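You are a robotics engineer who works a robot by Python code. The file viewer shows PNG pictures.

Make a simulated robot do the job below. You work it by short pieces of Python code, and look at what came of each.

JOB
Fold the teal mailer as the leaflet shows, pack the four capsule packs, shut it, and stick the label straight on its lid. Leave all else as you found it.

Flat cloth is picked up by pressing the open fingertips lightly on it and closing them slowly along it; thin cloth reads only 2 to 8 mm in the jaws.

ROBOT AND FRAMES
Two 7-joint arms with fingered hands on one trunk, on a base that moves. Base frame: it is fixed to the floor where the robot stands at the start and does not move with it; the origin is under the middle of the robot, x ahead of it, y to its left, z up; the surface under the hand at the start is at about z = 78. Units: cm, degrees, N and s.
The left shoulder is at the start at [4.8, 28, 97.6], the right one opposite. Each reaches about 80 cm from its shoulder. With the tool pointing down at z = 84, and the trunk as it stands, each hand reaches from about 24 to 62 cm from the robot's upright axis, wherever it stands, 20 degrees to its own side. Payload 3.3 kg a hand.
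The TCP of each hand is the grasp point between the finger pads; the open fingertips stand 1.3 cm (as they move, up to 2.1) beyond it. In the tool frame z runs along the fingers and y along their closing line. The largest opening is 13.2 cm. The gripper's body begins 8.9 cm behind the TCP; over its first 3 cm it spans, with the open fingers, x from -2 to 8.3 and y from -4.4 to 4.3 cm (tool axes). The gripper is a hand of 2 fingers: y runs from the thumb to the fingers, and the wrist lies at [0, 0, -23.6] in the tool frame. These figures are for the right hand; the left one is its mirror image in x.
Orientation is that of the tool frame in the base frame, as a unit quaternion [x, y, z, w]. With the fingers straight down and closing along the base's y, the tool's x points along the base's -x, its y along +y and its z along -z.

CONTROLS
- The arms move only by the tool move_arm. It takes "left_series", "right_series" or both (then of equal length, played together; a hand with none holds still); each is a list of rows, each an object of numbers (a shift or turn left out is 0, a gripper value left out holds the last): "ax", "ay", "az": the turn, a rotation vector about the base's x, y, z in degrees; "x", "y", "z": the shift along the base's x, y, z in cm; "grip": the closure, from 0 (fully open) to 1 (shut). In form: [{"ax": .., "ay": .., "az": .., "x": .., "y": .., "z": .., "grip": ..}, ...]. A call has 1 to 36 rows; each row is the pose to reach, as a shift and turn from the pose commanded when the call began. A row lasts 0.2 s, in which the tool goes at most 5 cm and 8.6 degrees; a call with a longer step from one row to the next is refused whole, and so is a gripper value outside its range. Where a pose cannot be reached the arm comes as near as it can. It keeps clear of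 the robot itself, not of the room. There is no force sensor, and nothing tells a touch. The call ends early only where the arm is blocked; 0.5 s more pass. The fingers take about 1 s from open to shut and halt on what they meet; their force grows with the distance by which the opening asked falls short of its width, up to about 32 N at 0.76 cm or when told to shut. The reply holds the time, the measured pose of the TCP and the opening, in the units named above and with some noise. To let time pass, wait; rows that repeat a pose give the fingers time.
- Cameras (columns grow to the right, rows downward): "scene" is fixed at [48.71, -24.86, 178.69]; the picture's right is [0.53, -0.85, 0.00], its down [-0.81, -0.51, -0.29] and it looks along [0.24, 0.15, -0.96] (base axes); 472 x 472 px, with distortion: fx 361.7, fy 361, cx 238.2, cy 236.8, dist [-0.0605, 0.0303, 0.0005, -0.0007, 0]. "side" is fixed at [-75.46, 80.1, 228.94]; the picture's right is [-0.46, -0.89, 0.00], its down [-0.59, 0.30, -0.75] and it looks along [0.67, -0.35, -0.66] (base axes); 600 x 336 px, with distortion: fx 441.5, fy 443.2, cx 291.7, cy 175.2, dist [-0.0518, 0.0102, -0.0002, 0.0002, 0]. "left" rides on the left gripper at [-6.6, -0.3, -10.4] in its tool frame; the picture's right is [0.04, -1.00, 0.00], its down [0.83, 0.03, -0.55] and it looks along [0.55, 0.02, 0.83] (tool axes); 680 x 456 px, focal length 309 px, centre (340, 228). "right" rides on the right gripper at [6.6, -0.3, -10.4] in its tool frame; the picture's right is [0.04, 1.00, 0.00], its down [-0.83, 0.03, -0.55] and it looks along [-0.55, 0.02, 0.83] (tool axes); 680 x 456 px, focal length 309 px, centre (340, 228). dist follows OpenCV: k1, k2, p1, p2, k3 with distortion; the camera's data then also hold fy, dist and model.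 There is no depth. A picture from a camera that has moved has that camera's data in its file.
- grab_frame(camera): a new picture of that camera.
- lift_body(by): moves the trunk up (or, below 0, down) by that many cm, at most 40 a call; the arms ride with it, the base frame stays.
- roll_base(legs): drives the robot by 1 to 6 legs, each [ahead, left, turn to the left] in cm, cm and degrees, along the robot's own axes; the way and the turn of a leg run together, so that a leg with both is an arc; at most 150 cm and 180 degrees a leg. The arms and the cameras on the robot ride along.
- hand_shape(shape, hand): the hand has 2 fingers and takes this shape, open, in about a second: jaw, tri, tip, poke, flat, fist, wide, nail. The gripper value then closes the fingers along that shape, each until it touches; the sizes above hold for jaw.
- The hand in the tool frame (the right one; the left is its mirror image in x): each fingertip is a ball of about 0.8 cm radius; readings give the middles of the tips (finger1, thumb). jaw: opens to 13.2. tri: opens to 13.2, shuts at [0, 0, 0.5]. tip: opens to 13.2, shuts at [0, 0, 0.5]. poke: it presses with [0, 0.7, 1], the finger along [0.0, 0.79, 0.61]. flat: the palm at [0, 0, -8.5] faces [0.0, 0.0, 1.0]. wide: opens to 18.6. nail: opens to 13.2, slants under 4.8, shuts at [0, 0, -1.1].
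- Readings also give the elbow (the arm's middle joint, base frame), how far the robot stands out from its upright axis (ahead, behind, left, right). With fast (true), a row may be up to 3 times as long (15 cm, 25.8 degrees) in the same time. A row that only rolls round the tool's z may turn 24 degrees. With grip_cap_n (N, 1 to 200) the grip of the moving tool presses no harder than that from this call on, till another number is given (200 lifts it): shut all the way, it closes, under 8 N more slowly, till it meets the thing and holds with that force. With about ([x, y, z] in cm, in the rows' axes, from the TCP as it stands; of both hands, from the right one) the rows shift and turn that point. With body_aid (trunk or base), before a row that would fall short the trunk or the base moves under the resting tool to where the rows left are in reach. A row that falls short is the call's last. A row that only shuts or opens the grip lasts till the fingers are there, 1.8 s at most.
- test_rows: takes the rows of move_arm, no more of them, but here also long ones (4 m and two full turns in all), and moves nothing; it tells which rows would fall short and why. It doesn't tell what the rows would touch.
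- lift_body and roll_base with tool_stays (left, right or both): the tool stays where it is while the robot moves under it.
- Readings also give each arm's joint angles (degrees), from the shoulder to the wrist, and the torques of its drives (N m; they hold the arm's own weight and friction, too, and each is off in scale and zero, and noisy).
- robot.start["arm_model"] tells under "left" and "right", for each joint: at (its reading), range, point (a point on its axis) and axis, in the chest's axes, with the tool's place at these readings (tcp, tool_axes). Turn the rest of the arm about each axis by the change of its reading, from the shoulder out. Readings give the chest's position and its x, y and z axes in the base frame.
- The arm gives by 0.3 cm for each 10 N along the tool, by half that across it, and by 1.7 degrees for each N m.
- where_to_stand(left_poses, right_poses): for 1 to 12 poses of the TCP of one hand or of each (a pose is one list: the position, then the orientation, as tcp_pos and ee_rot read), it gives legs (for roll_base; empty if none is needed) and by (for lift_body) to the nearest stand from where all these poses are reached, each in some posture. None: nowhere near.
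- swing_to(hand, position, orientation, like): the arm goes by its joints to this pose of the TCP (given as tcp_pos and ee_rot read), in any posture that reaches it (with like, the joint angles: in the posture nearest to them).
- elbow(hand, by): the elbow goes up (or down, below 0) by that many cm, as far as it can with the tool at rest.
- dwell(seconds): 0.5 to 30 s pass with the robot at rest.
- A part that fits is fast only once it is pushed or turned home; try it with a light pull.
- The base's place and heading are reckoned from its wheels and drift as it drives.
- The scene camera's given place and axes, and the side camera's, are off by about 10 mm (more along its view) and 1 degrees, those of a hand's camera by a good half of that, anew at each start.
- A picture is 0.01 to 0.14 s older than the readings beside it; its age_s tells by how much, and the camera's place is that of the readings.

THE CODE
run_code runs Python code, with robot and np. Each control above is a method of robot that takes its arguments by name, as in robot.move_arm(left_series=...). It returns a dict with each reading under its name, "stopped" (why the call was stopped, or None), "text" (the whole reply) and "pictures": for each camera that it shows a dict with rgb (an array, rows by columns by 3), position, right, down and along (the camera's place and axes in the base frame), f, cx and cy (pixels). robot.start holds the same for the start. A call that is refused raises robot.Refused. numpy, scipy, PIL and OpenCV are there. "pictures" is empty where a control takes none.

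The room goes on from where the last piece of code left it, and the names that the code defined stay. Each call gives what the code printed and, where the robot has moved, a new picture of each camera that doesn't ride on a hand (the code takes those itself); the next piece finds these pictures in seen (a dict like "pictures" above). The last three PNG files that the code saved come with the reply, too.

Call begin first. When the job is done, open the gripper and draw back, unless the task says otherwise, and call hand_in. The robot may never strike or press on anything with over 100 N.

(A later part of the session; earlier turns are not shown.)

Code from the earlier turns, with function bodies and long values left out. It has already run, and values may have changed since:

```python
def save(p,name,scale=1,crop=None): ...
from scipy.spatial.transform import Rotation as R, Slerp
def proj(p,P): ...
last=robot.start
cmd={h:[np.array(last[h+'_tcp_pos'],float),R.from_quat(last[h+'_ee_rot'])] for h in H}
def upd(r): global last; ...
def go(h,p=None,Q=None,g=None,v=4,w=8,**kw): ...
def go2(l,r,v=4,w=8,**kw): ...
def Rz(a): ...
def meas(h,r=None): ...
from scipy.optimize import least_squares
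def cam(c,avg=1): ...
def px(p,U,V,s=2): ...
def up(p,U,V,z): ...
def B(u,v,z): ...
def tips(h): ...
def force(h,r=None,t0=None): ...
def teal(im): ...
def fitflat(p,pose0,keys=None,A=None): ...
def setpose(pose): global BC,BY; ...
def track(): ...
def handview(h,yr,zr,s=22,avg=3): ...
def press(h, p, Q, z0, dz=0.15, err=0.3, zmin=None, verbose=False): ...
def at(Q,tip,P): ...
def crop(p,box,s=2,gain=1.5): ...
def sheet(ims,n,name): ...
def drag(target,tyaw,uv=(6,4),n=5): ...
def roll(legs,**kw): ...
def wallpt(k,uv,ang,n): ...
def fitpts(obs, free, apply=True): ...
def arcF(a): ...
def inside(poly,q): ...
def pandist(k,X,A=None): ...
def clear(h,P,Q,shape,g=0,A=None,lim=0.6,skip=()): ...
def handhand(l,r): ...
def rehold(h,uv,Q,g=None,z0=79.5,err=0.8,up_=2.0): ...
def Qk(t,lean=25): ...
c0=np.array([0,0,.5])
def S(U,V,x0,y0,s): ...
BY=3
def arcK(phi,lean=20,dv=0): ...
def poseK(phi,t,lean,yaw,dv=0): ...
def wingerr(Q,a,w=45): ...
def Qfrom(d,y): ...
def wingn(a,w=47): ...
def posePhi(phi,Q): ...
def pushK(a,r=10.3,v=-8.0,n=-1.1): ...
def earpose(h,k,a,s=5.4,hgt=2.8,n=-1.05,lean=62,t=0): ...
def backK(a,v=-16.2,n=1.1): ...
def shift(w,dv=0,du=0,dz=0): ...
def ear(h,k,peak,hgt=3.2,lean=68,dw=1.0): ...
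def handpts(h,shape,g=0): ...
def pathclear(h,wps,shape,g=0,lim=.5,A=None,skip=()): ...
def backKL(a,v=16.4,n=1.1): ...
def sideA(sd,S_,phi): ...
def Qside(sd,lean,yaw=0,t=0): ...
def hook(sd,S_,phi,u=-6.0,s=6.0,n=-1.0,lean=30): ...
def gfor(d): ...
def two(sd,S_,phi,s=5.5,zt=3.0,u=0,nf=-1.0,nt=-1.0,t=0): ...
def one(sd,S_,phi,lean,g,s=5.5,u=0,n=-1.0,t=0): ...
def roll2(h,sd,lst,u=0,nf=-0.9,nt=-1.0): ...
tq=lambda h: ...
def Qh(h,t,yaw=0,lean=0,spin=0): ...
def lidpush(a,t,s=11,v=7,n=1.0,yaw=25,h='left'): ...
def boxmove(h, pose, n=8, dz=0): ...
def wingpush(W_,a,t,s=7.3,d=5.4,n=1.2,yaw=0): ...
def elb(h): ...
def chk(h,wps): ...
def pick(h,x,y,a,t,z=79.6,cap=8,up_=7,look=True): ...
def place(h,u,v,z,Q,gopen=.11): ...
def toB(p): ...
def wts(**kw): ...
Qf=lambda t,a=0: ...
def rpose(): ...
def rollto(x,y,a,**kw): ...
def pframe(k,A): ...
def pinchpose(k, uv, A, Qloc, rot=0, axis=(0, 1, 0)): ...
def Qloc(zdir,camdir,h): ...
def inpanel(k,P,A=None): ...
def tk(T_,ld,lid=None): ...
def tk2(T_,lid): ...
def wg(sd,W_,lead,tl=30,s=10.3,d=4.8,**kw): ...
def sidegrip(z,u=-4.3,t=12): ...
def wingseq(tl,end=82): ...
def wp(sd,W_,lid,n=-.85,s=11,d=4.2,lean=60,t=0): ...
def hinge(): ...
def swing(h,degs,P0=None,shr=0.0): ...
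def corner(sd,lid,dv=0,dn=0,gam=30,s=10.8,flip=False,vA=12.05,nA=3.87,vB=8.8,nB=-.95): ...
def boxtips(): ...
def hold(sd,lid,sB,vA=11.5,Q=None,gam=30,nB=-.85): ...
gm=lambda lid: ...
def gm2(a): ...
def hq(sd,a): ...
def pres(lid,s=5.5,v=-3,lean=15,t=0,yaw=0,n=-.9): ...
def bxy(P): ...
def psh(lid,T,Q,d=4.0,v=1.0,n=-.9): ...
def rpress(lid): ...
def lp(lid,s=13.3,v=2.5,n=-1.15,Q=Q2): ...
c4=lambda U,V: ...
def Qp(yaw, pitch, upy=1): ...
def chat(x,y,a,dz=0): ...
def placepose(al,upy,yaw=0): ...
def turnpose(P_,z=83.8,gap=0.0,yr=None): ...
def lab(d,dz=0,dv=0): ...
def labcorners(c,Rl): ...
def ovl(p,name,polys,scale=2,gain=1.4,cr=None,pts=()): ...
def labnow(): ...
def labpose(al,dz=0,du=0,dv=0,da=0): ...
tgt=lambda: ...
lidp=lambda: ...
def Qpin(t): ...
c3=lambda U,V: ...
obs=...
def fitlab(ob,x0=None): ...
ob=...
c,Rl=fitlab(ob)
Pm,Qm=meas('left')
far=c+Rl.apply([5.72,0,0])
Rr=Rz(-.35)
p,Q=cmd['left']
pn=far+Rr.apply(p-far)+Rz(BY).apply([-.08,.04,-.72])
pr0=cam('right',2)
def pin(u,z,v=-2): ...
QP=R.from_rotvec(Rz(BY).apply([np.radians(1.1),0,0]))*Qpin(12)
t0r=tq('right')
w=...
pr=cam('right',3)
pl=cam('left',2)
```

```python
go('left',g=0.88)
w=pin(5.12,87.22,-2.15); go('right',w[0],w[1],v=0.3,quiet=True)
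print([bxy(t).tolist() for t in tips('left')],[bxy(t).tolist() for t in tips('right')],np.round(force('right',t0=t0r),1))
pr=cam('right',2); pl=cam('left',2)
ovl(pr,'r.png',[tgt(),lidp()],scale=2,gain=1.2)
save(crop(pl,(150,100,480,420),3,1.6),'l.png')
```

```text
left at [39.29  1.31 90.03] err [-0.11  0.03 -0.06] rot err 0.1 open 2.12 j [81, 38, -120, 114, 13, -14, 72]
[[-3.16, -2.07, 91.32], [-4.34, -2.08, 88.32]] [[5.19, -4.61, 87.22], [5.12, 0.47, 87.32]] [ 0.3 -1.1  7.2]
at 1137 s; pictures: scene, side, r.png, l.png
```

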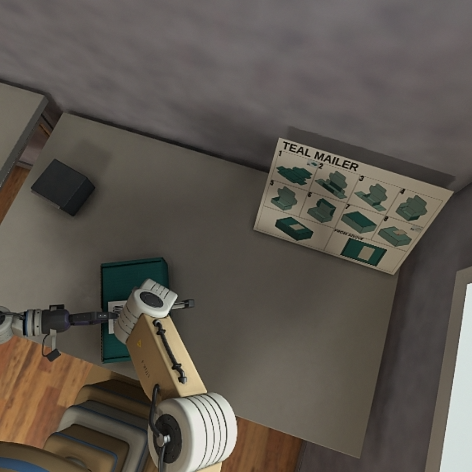

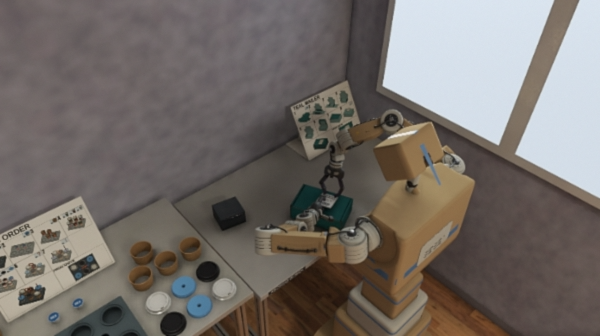

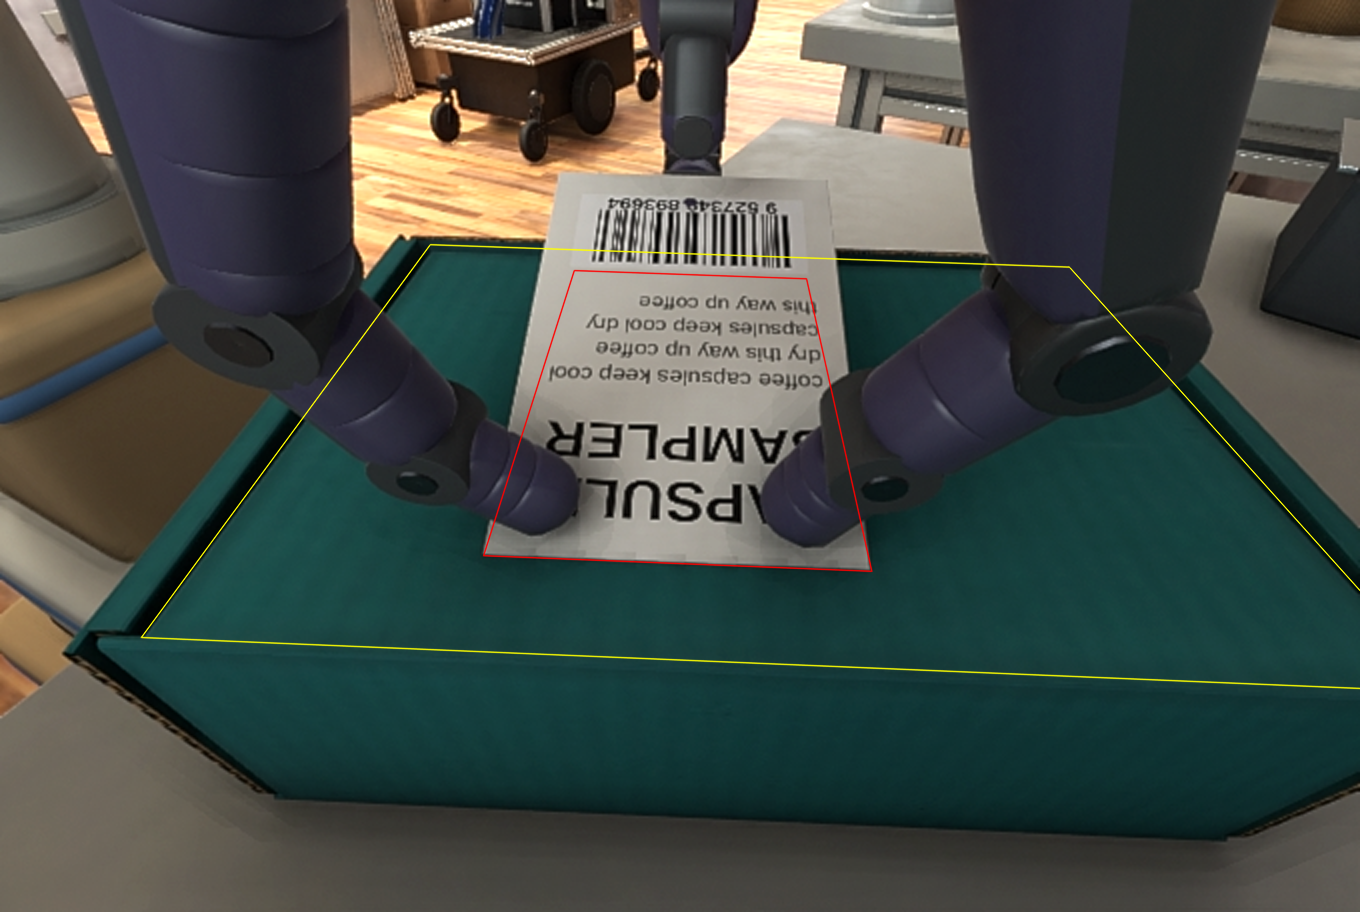

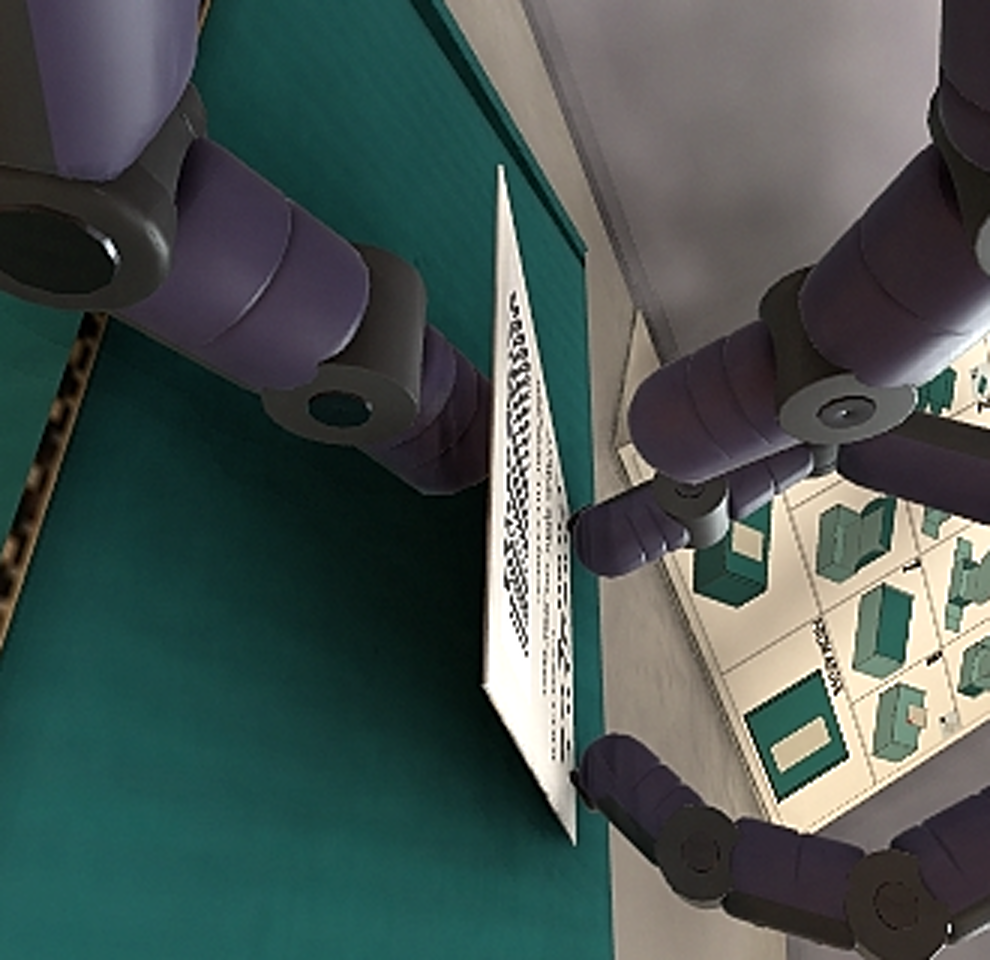

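```python
p,Q=cmd['left']; du_=Rz(BY).apply([-1,0,0])
l=[(p+du_*d+[0,0,dz],Q,None) for d,dz in ((1,0),(2,0),(3,0),(4.5,0.3))]
r=[pin(5.12,z,-2.15) for z in (87.17,87.1,87.02,86.98)]
go2(l,r,v=1.5)
print([bxy(t).tolist() for t in tips('left')],[bxy(t).tolist() for t in tips('right')],np.round(force('right',t0=t0r),1))
pr=cam('right',2); pl=cam('left',2)
ovl(pr,'r.png',[tgt(),lidp()],scale=2,gain=1.2)
ovl(pl,'l.png',[tgt(),lidp()],scale=2,gain=1.4)
```

```text
left at [37.59  5.35 90.32] err [ 0.03 -0.04 -0.07] rot err 0.1 open 1.58 j [83, 47, -124, 120, 14, -11, 68]
right at [43.05 -7.26 87.65] err [-0.01  0.08  0.18] rot err 0.8 open 3.53 j [110, 2, -129, 73, -46, 35, -34]
[[-7.52, -1.96, 91.62], [-8.75, -1.96, 88.64]] [[4.99, -4.69, 87.16], [5.01, 0.5, 87.19]] [-1.3  0.2  7.9]
at 1138 s; pictures: scene, side, r.png, l.png
```

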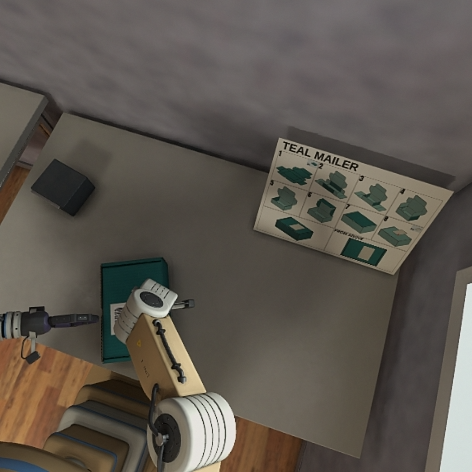

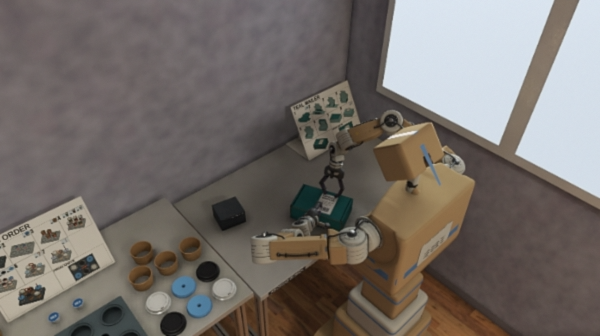

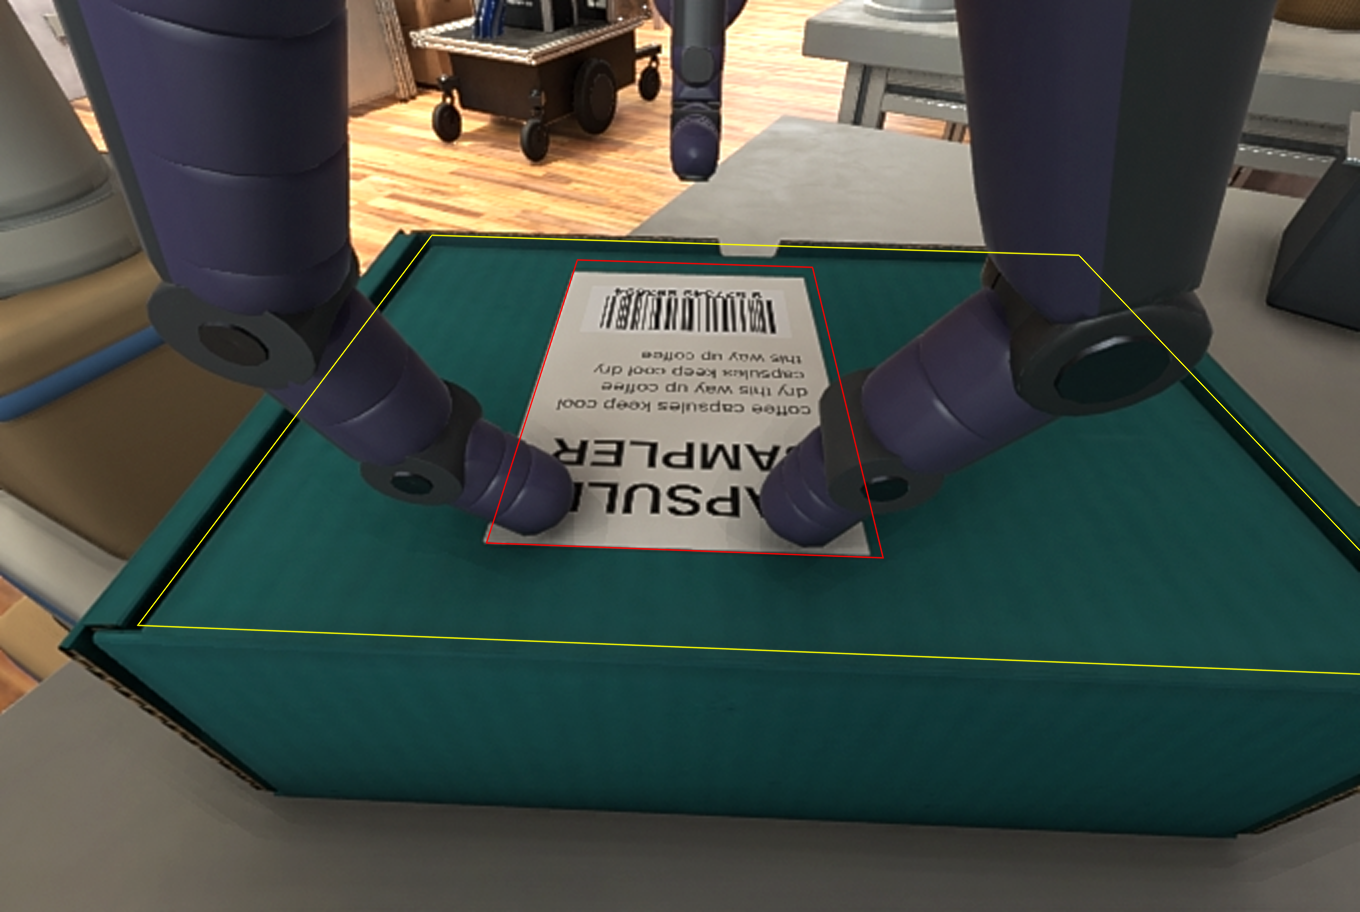

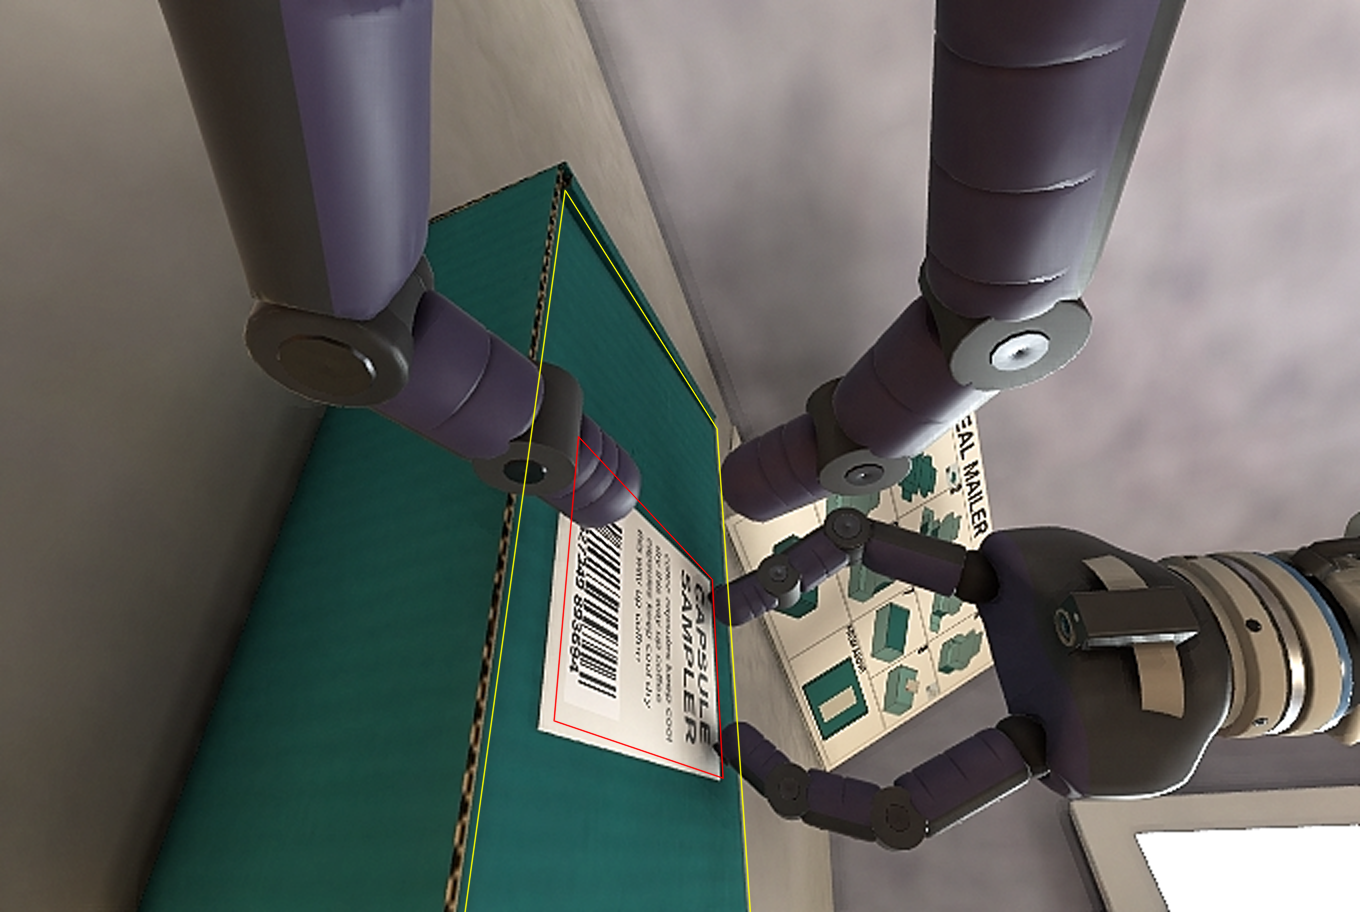

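```python
p,Q=cmd['left']
go('left',p+du_*7+[0,0,4],Q,v=2)
def dab(u,v=-2.1,fmax=8,z0=87.45,zmin=86.2):
    w=pin(u,88.2,v); go('right',w[0],w[1],v=1.2,quiet=True)
    w=pin(u,z0,v); go('right',w[0],w[1],v=.5,quiet=True); t0=tq('right'); z=z0
    while z>zmin:
        z-=.15; w=pin(u,z,v); go('right',w[0],w[1],v=.3,quiet=True); f_=force('right',t0=t0)
        if f_[2]>fmax: break
    upd(robot.dwell(seconds=1))
    print('u',u,'z',round(z,2),np.round(f_,1),[bxy(t).tolist() for t in tips('right')])
    w=pin(u,88.2,v); go('right',w[0],w[1],v=1,quiet=True)
w=pin(5.0,88.2,-2.1); go('right',w[0],w[1],v=.8)
for u in (2.4,0,-2.4,-4.6): dab(u)
w=pin(3,96,-2); go('right',w[0],Qpin(0),g=0,v=2); upd(robot.dwell(seconds=1))
pr=cam('right',3)
ovl(pr,'r.png',[tgt(),lidp()],scale=2,gain=1.2)
```

```text
left at [34.7  11.81 94.31] err [ 0.02  0.04 -0.08] rot err 0.2 open 1.58 j [88, 65, -122, 131, 5, -4, 66]
right at [43.06 -7.28 88.49] err [ 0.01 -0.06 -0.2 ] rot err 0.4 open 3.34 j [111, 2, -128, 74, -47, 35, -34]
u 2.4 z 86.7 [-1.8  0.2 11.5] [[2.41, -4.45, 86.9], [2.37, 0.63, 86.98]]
u 0 z 86.7 [-1.6 -2.8  8.3] [[0.05, -4.59, 86.9], [0.01, 0.49, 87.0]]
u -2.4 z 86.55 [-0.5 -2.   9. ] [[-2.29, -4.51, 86.77], [-2.23, 0.52, 86.94]]
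u -4.6 z 86.55 [-2.3 -1.5  8.6] [[-4.73, -4.49, 86.86], [-4.74, 0.6, 86.94]]
right at [42.48 -5.36 96.45] err [ 0.16 -0.01 -0.04] rot err 0.4 open 13.18 j [123, -10, -127, 69, -59, 43, -33]
at 1169 s; pictures: scene, side, r.png
```

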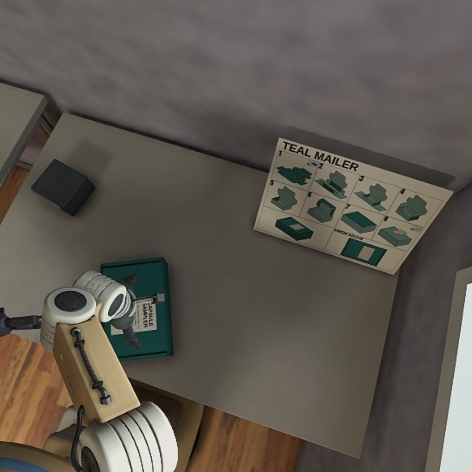

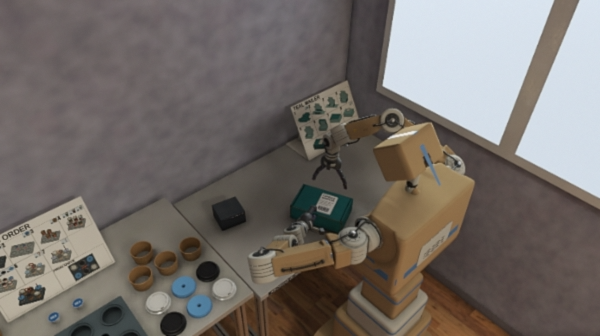

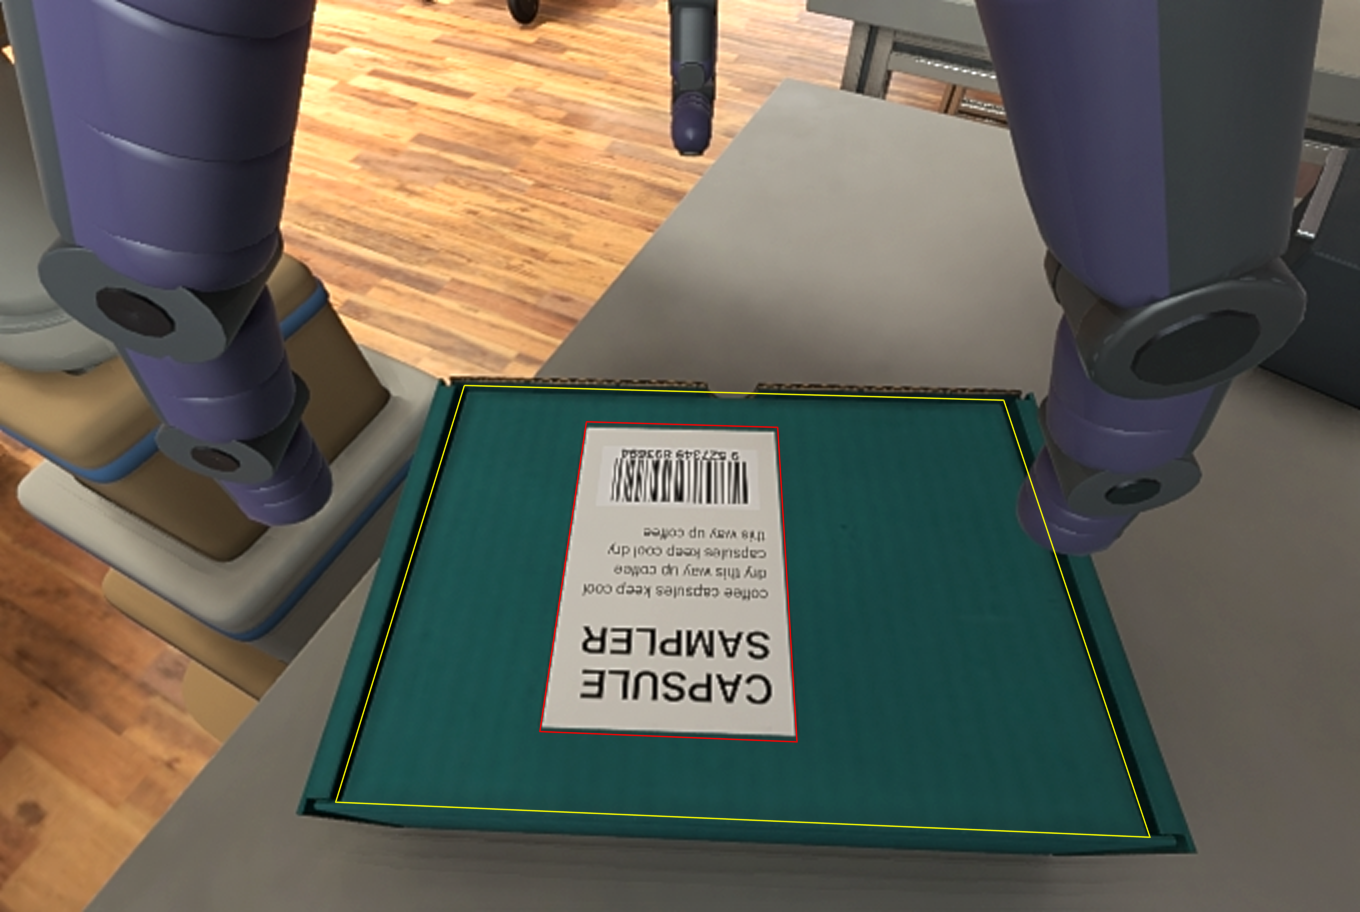

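```python
pr_before=pr
QP=Qpin(12)
w=pin(4.3,90,-2); go('right',w[0],w[1],g=1.0,v=2,grip_cap_n=20); upd(robot.dwell(seconds=3)); print(last['right_opening'])
for u in (4.3,0,-4.3): dab(u,v=-2,fmax=12,z0=87.4)
# light rub
w=pin(0,88.2,-2.5); go('right',w[0],w[1],v=1.2,quiet=True)
z=87.4; w=pin(0,z,-2.5); go('right',w[0],w[1],v=.5,quiet=True); t0=tq('right')
while z>86.3:
    z-=.08; w=pin(0,z,-2.5); go('right',w[0],w[1],v=.3,quiet=True); f_=force('right',t0=t0)
    if f_[2]>4: break
print(z,f_)
pa=cam('right',2)
w=pin(0,z,-1.6); go('right',w[0],w[1],v=.2,quiet=True); print(np.round(force('right',t0=t0),1),Rz(-BY).apply(force('right',t0=t0)))
pb=cam('right',2)
w=pin(0,88.5,-1.6); go('right',w[0],w[1],v=1,quiet=True)
w=pin(3,96,-2); go('right',w[0],Qpin(0),g=0,v=2); upd(robot.dwell(seconds=1))
pr=cam('right',3)
ovl(pa,'a.png',[tgt(),lidp()],scale=1.5,gain=1.2); ovl(pb,'b.png',[tgt(),lidp()],scale=1.5,gain=1.2)
ovl(pr,'r.png',[tgt(),lidp()],scale=2,gain=1.2)
```

```text
right at [42.99 -6.55 90.28] err [ 0.13 -0.03 -0.21] rot err 0.5 open 10.63 j [112, 0, -126, 71, -51, 38, -36]
5.04
u 4.3 z 86.65 [-0.9 -3.  13.1] [[4.4, -2.26, 86.9], [4.38, -1.22, 86.9]]
u 0 z 86.35 [-1.7 -4.1 15.3] [[-0.06, -2.26, 86.98], [0.02, -1.28, 86.93]]
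u -4.3 z 86.2 [-1.1 -4.2 16.4] [[-4.37, -2.09, 86.75], [-4.23, -1.11, 86.75]]
86.84000000000002 [ 0.58 -0.96  4.12]
[-1.4 -0.4  4.3] [-0.2  -1.45  4.32]
right at [42.46 -5.14 96.45] err [ 0.14  0.2  -0.04] rot err 0.3 open 13.21 j [123, -11, -127, 68, -60, 44, -33]
at 1205 s; pictures: scene, side, a.png, b.png, r.png
```

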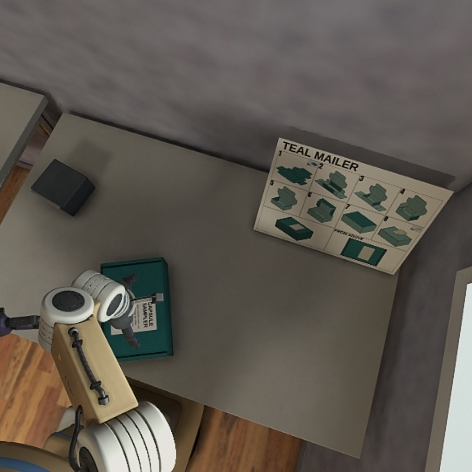

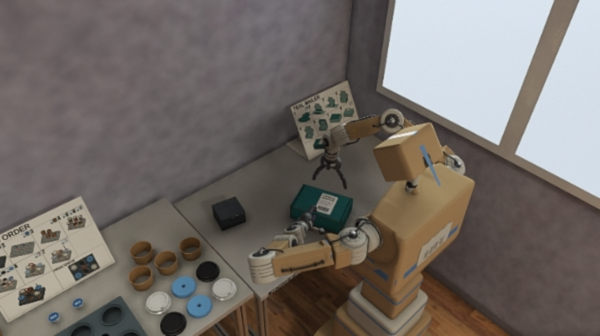

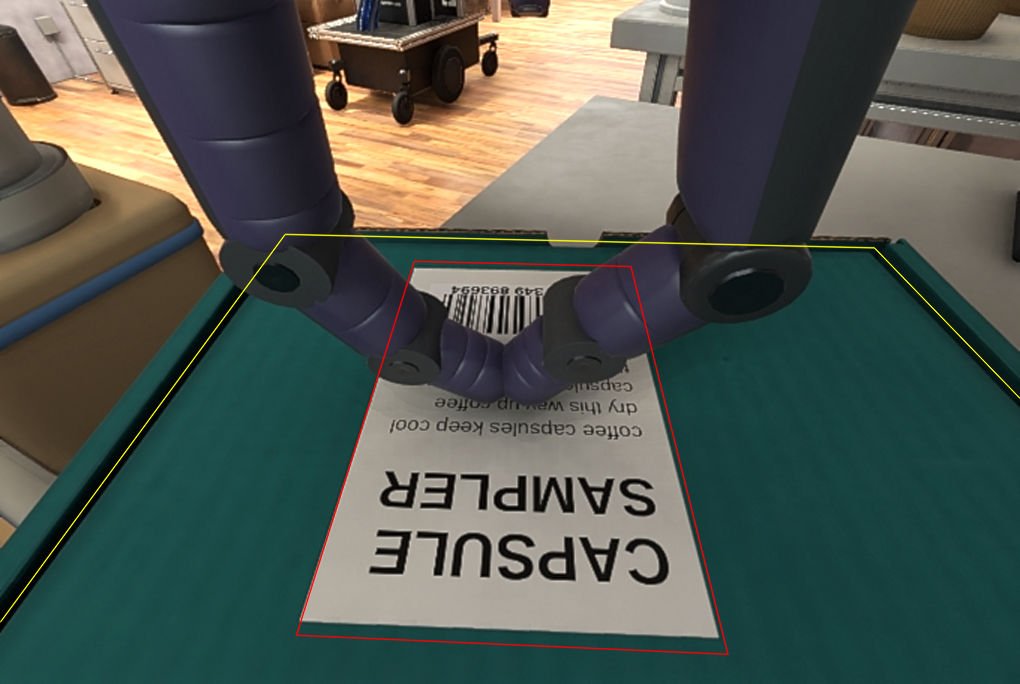

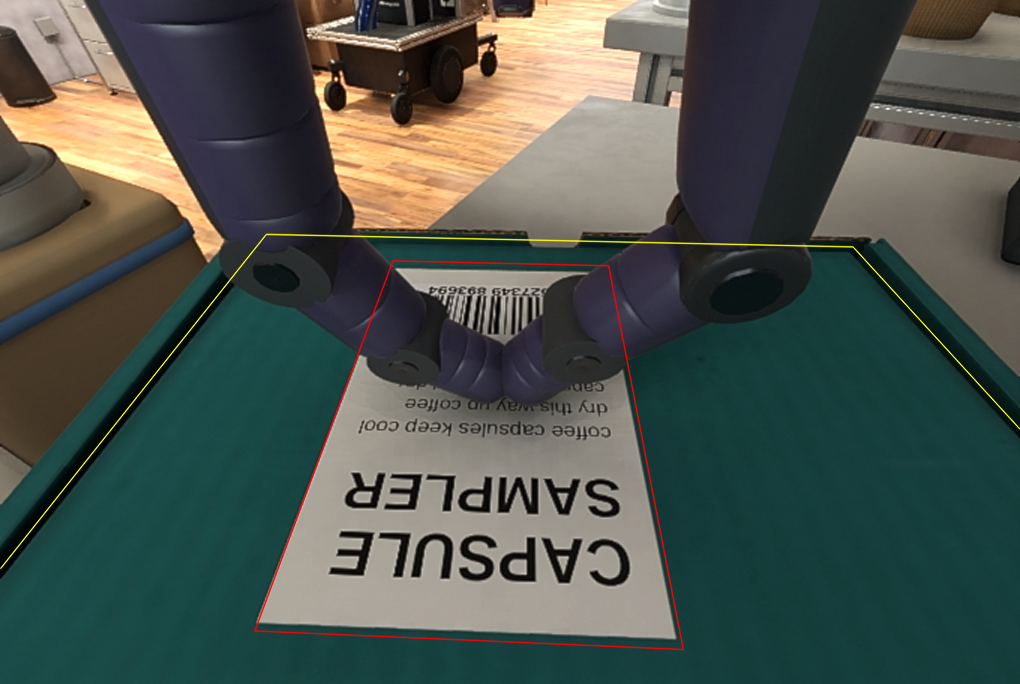

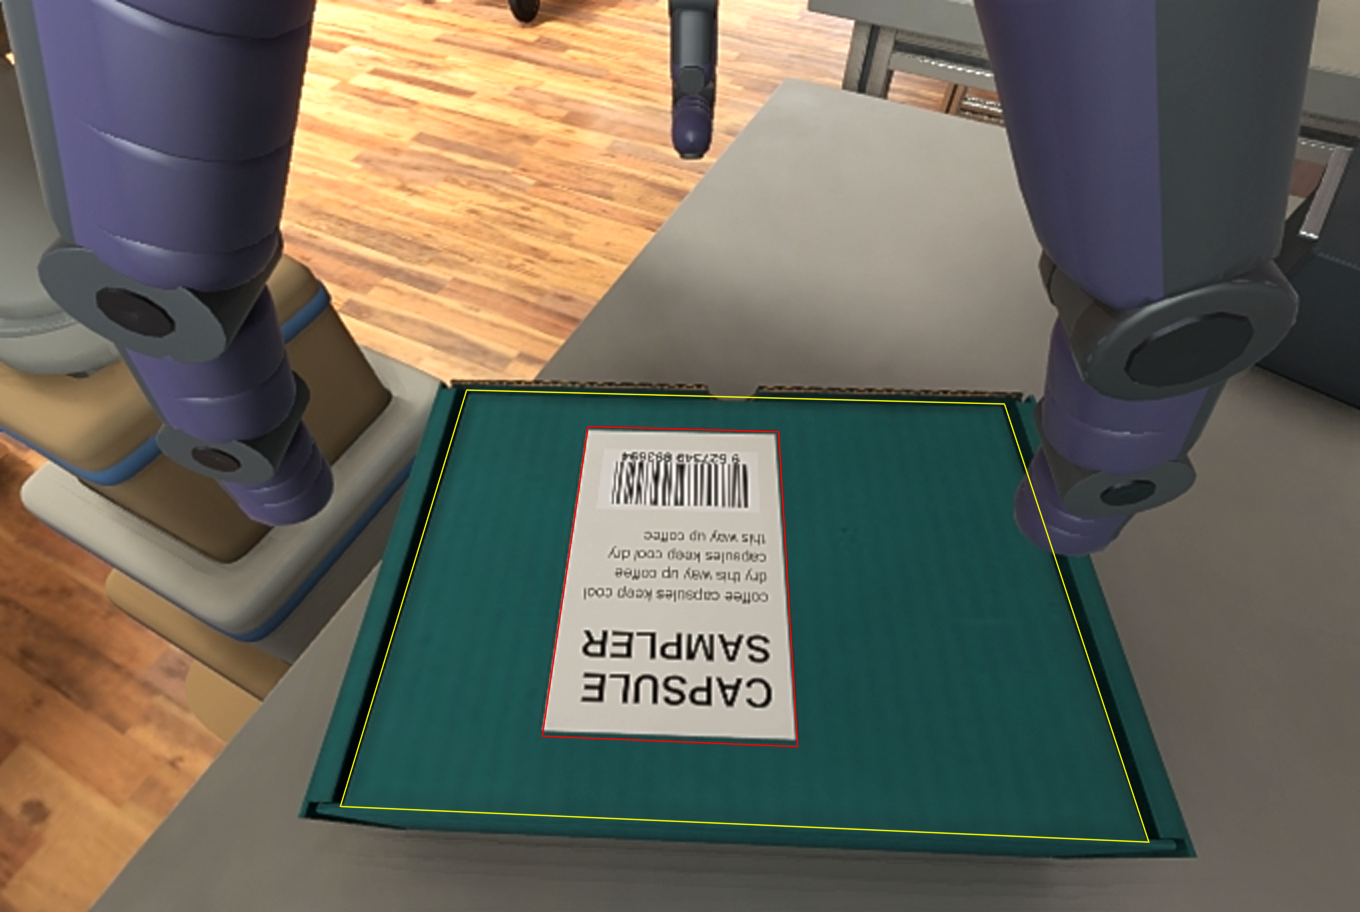

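```python
QP=Qpin(38)
w=pin(1,90,-2); print(chk('right',[w]),clear('right',pin(1,86.9,-2)[0],QP,'jaw',1,lim=1.0))
go('right',w[0],w[1],g=1.0,v=2,grip_cap_n=200); upd(robot.dwell(seconds=1.5)); print(last['right_opening'])
z=87.4; w=pin(1,z,-2.4); go('right',w[0],w[1],v=.7,quiet=True); t0=tq('right')
while z>86.3:
    z-=.08; w=pin(1,z,-2.4); go('right',w[0],w[1],v=.3,quiet=True); f_=force('right',t0=t0)
    if f_[2]>4.5: break
print(z,f_)
pa=cam('right',2); psa=cam('scene',2)
for v in (-2.0,-1.6):
    w=pin(1,z,v); go('right',w[0],w[1],v=.2,quiet=True); print(np.round(Rz(-BY).apply(force('right',t0=t0)),1),[bxy(t).tolist() for t in tips('right')])
pb=cam('right',2)
w=pin(1,89,-1.6); go('right',w[0],w[1],v=1,quiet=True)
w=pin(3,96,-2); go('right',B(3,-2,96.5),Qpin(0),g=0,v=2); upd(robot.dwell(seconds=1))
pr=cam('right',3)
ovl(pa,'a.png',[tgt(),lidp()],scale=1.5,gain=1.2); ovl(pb,'b.png',[tgt(),lidp()],scale=1.5,gain=1.2)
ovl(pr,'r.png',[tgt(),lidp()],scale=2,gain=1.2)
```

```text
True {'lid:thdist': 0.8, 'lid:thdistTIP': 0.0, 'lid:f1mid': 0.9, 'lid:f1dist': 0.5, 'lid:f1distTIP': 0.0}
right at [41.73 -3.75 90.43] err [ 0.14 -0.05  0.04] rot err 0.3 open 10.27 j [101, 13, -117, 68, -40, 47, -41]
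5.6
86.76000000000002 [-0.32 -2.47  5.11]
[ 0.6 -3.1  4.9] [[0.93, -2.28, 86.82], [1.11, -1.25, 87.0]]
[ 0.7 -2.7  5. ] [[0.87, -1.81, 86.85], [1.05, -0.78, 87.03]]
right at [42.36 -5.25 96.39] err [ 0.08 -0.   -0.11] rot err 0.4 open 13.21 j [122, -10, -127, 70, -59, 42, -32]
at 1219 s; pictures: scene, side, a.png, b.png, r.png
```

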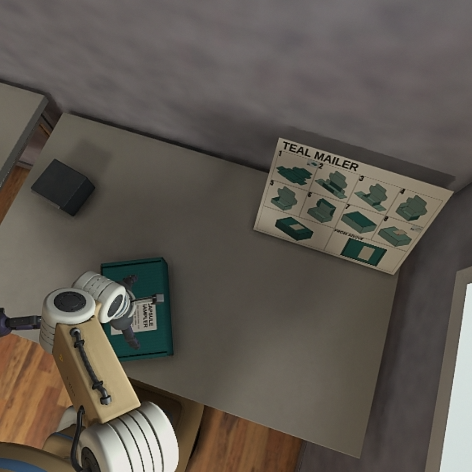

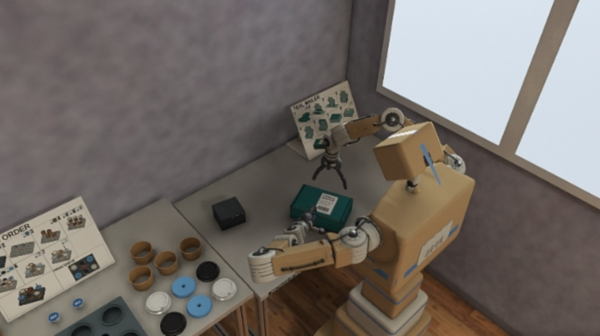

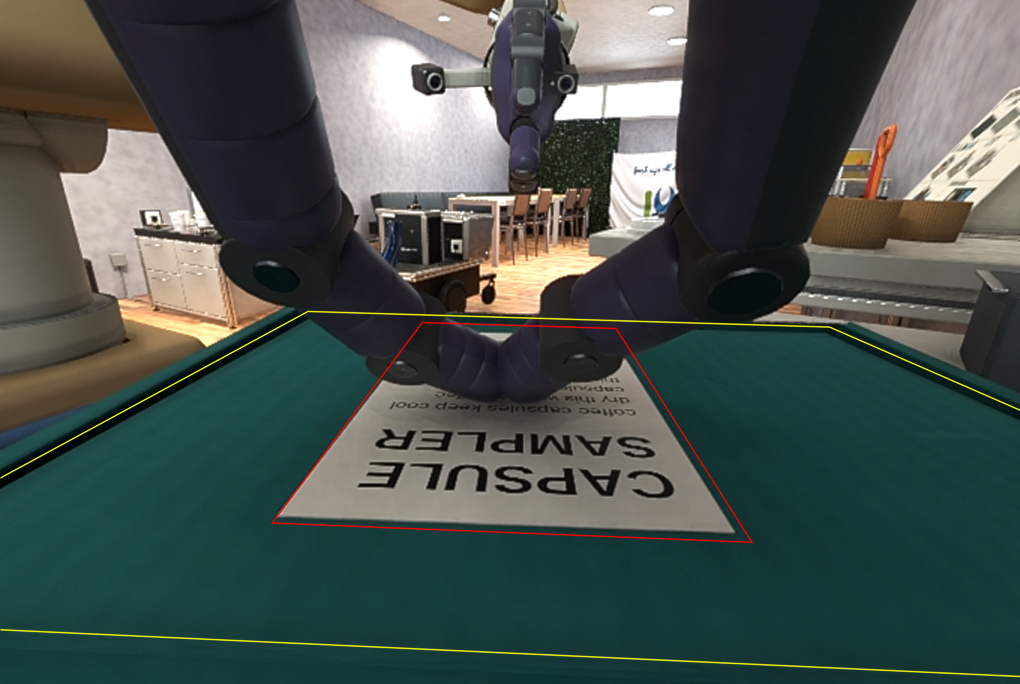

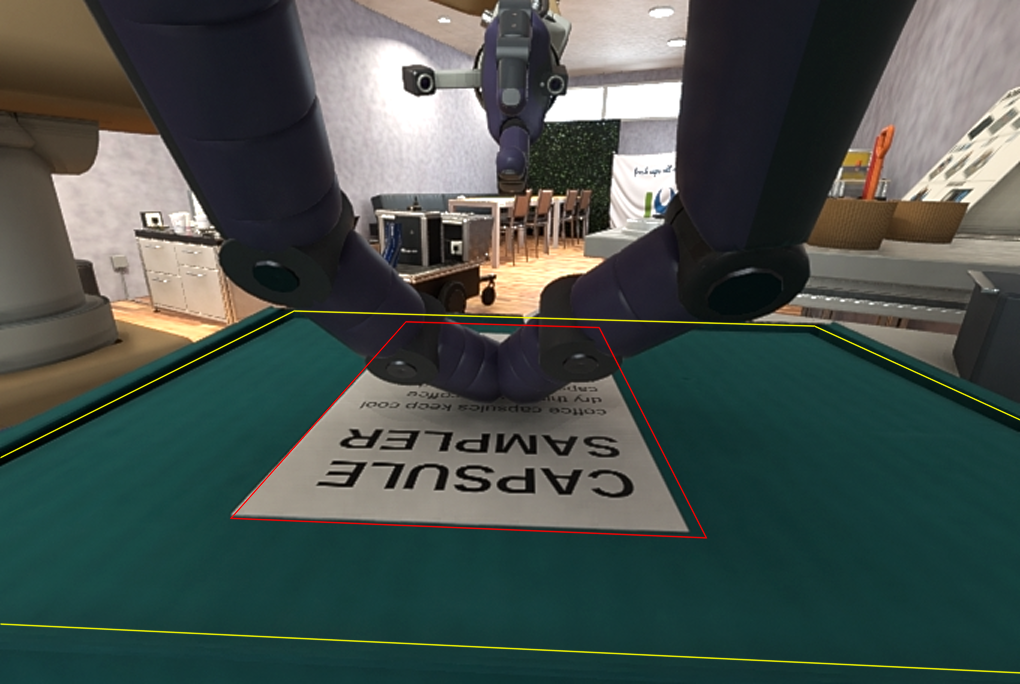

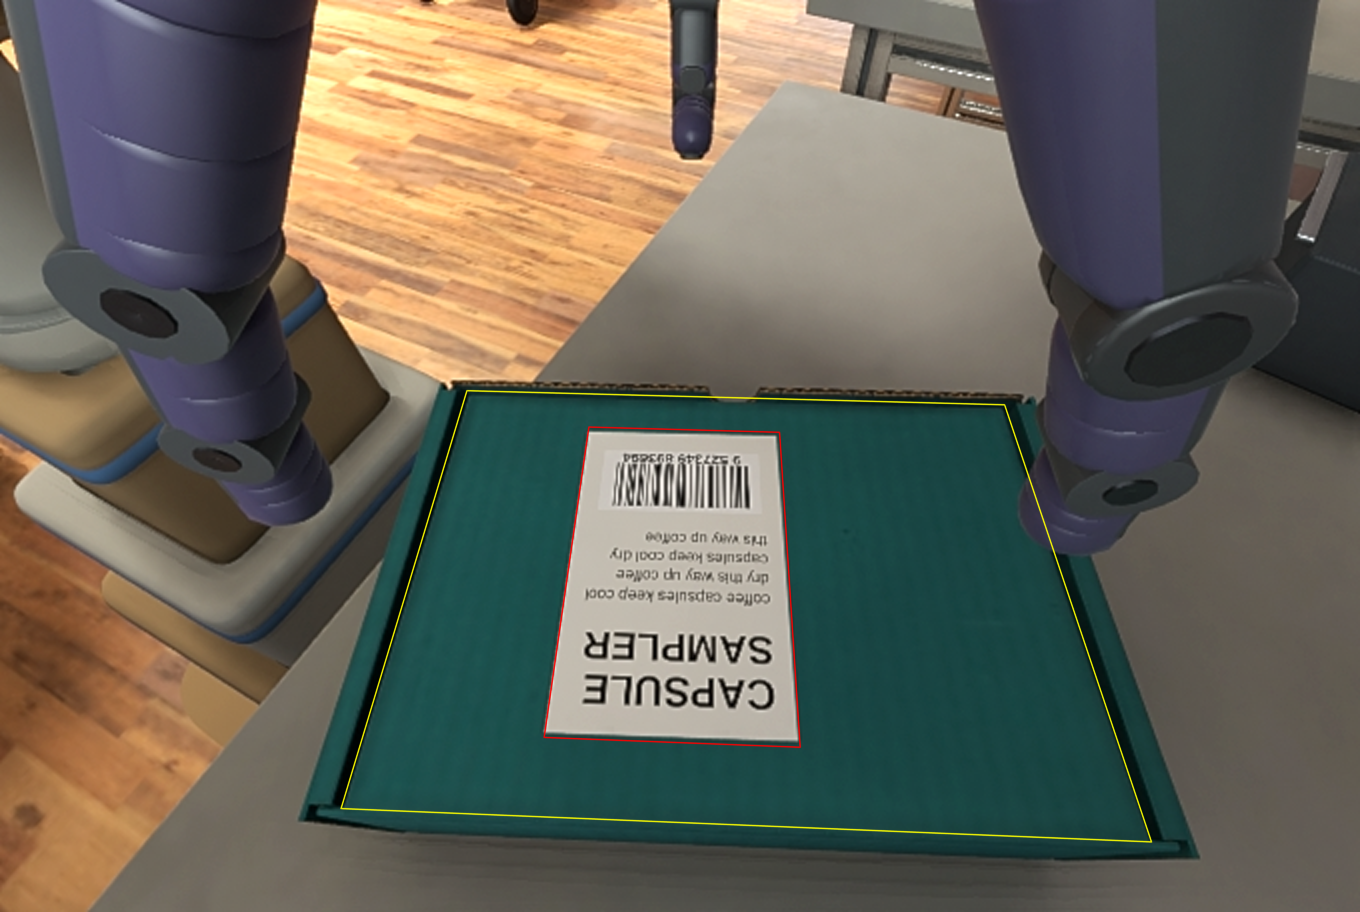

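```python
QP=Qpin(12)
w=pin(0,90,3.6); go('right',w[0],w[1],g=1.0,v=2,grip_cap_n=200); upd(robot.dwell(seconds=4)); print(last['right_opening'])
if last['right_opening']>0.3: upd(robot.dwell(seconds=3))
z=87.3; w=pin(0,z,3.6); go('right',w[0],w[1],v=.7,quiet=True); t0=tq('right')
while z>86.3:
    z-=.08; w=pin(0,z,3.6); go('right',w[0],w[1],v=.3,quiet=True); f_=force('right',t0=t0)
    if f_[2]>3: break
print(z,f_,[bxy(t).tolist() for t in tips('right')])
pa=cam('right',2)
for v in (3.1,2.7,2.4,2.1,1.8):
    w=pin(0,z,v); go('right',w[0],w[1],v=.2,quiet=True); print(v,np.round(Rz(-BY).apply(force('right',t0=t0)),1),[bxy(t).tolist() for t in tips('right')])
pb=cam('right',2)
w=pin(0,89,1.8); go('right',w[0],w[1],v=1,quiet=True)
go('right',B(3,-2,96.5),Qpin(0),g=0,v=2); upd(robot.dwell(seconds=1))
pr=cam('right',3)
ovl(pa,'a.png',[tgt(),lidp()],scale=1.5,gain=1.2); ovl(pb,'b.png',[tgt(),lidp()],scale=1.5,gain=1.2)
ovl(pr,'r.png',[tgt(),lidp()],scale=2,gain=1.2)
```

```text
Traceback (most recent call last):
  File "code240", line 3, in <module>
    w=pin(0,90,3.6); go('right',w[0],w[1],g=1.0,v=2,grip_cap_n=200); upd(robot.dwell(seconds=4)); print(last['right_opening'])
                     ~~^^^^^^^^^^^^^^^^^^^^^^^^^^^^^^^^^^^^^^^^^^^^
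  File "code3", line 56, in go
    return play(path({h:[(p,Q,g)]},v,w),**kw)
  File "code23", line 12, in play
    if not ok: raise Short(t)
               ^^^^^^^^^^^^^^
Short: right hand would fall short: row 5 (row 5: the arm would meet the robot's body; short by 1.2 cm and 2.0 degrees; the last pose is in reach with the trunk moved by -30.0 cm; with body_aid the robot looks for a place from which the rows are in reach)
at 1219 s; pictures: scene, side
```

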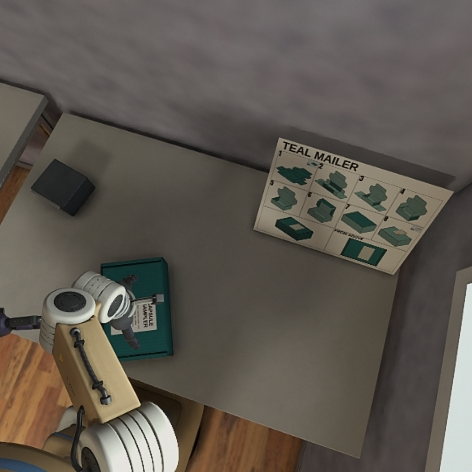

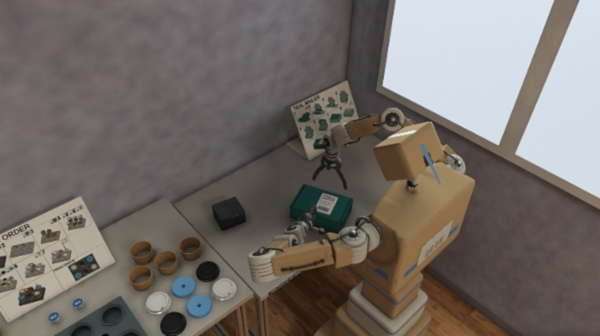

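```python
w=pin(0,90,-7.8); go('right',w[0],w[1],g=1.0,v=2,grip_cap_n=200); upd(robot.dwell(seconds=5)); print(last['right_opening'])
if last['right_opening']>0.3: upd(robot.dwell(seconds=3))
z=87.3; w=pin(0,z,-7.8); go('right',w[0],w[1],v=.7,quiet=True); t0=tq('right')
while z>86.3:
    z-=.08; w=pin(0,z,-7.8); go('right',w[0],w[1],v=.3,quiet=True); f_=force('right',t0=t0)
    if f_[2]>3: break
print(z,f_,[bxy(t).tolist() for t in tips('right')])
pa=cam('right',2)
for v in (-7.3,-6.9,-6.6,-6.3,-6.0):
    w=pin(0,z,v); go('right',w[0],w[1],v=.2,quiet=True); print(v,np.round(Rz(-BY).apply(force('right',t0=t0)),1),[bxy(t).tolist() for t in tips('right')])
pb=cam('right',2)
w=pin(0,89,-6.0); go('right',w[0],w[1],v=1,quiet=True)
go('right',B(3,-2,96.5),Qpin(0),g=0,v=2); upd(robot.dwell(seconds=1))
pr=cam('right',3)
ovl(pa,'a.png',[tgt(),lidp()],scale=1.5,gain=1.2); ovl(pb,'b.png',[tgt(),lidp()],scale=1.5,gain=1.2)
ovl(pr,'r.png',[tgt(),lidp()],scale=2,gain=1.2)
```

```text
right at [36.06 -4.94 90.4 ] err [ 0.25  0.05 -0.09] rot err 0.4 open 9.24 j [113, 6, -118, 93, -52, 26, -23]
0.52
86.66000000000001 [0.73 0.85 4.92] [[0.17, -7.85, 86.75], [0.18, -7.0, 86.87]]
-7.3 [ 0.1 -1.8  2.7] [[0.18, -7.48, 86.84], [0.19, -6.63, 86.96]]
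-6.9 [ 0.1 -2.1  3.9] [[0.05, -7.12, 86.77], [0.06, -6.27, 86.89]]
-6.6 [-0.  -2.3  4.4] [[0.21, -6.85, 86.72], [0.22, -6.0, 86.84]]
-6.3 [ 0.6 -3.1  5.3] [[0.03, -6.66, 86.91], [0.04, -5.71, 87.0]]
-6.0 [ 0.  -2.2  4.2] [[0.12, -6.35, 86.89], [0.13, -5.4, 86.98]]
right at [42.2  -5.17 96.41] err [-0.09  0.08 -0.09] rot err 0.4 open 13.17 j [123, -10, -127, 70, -59, 43, -32]
at 1242 s; pictures: scene, side, a.png, b.png, r.png
```

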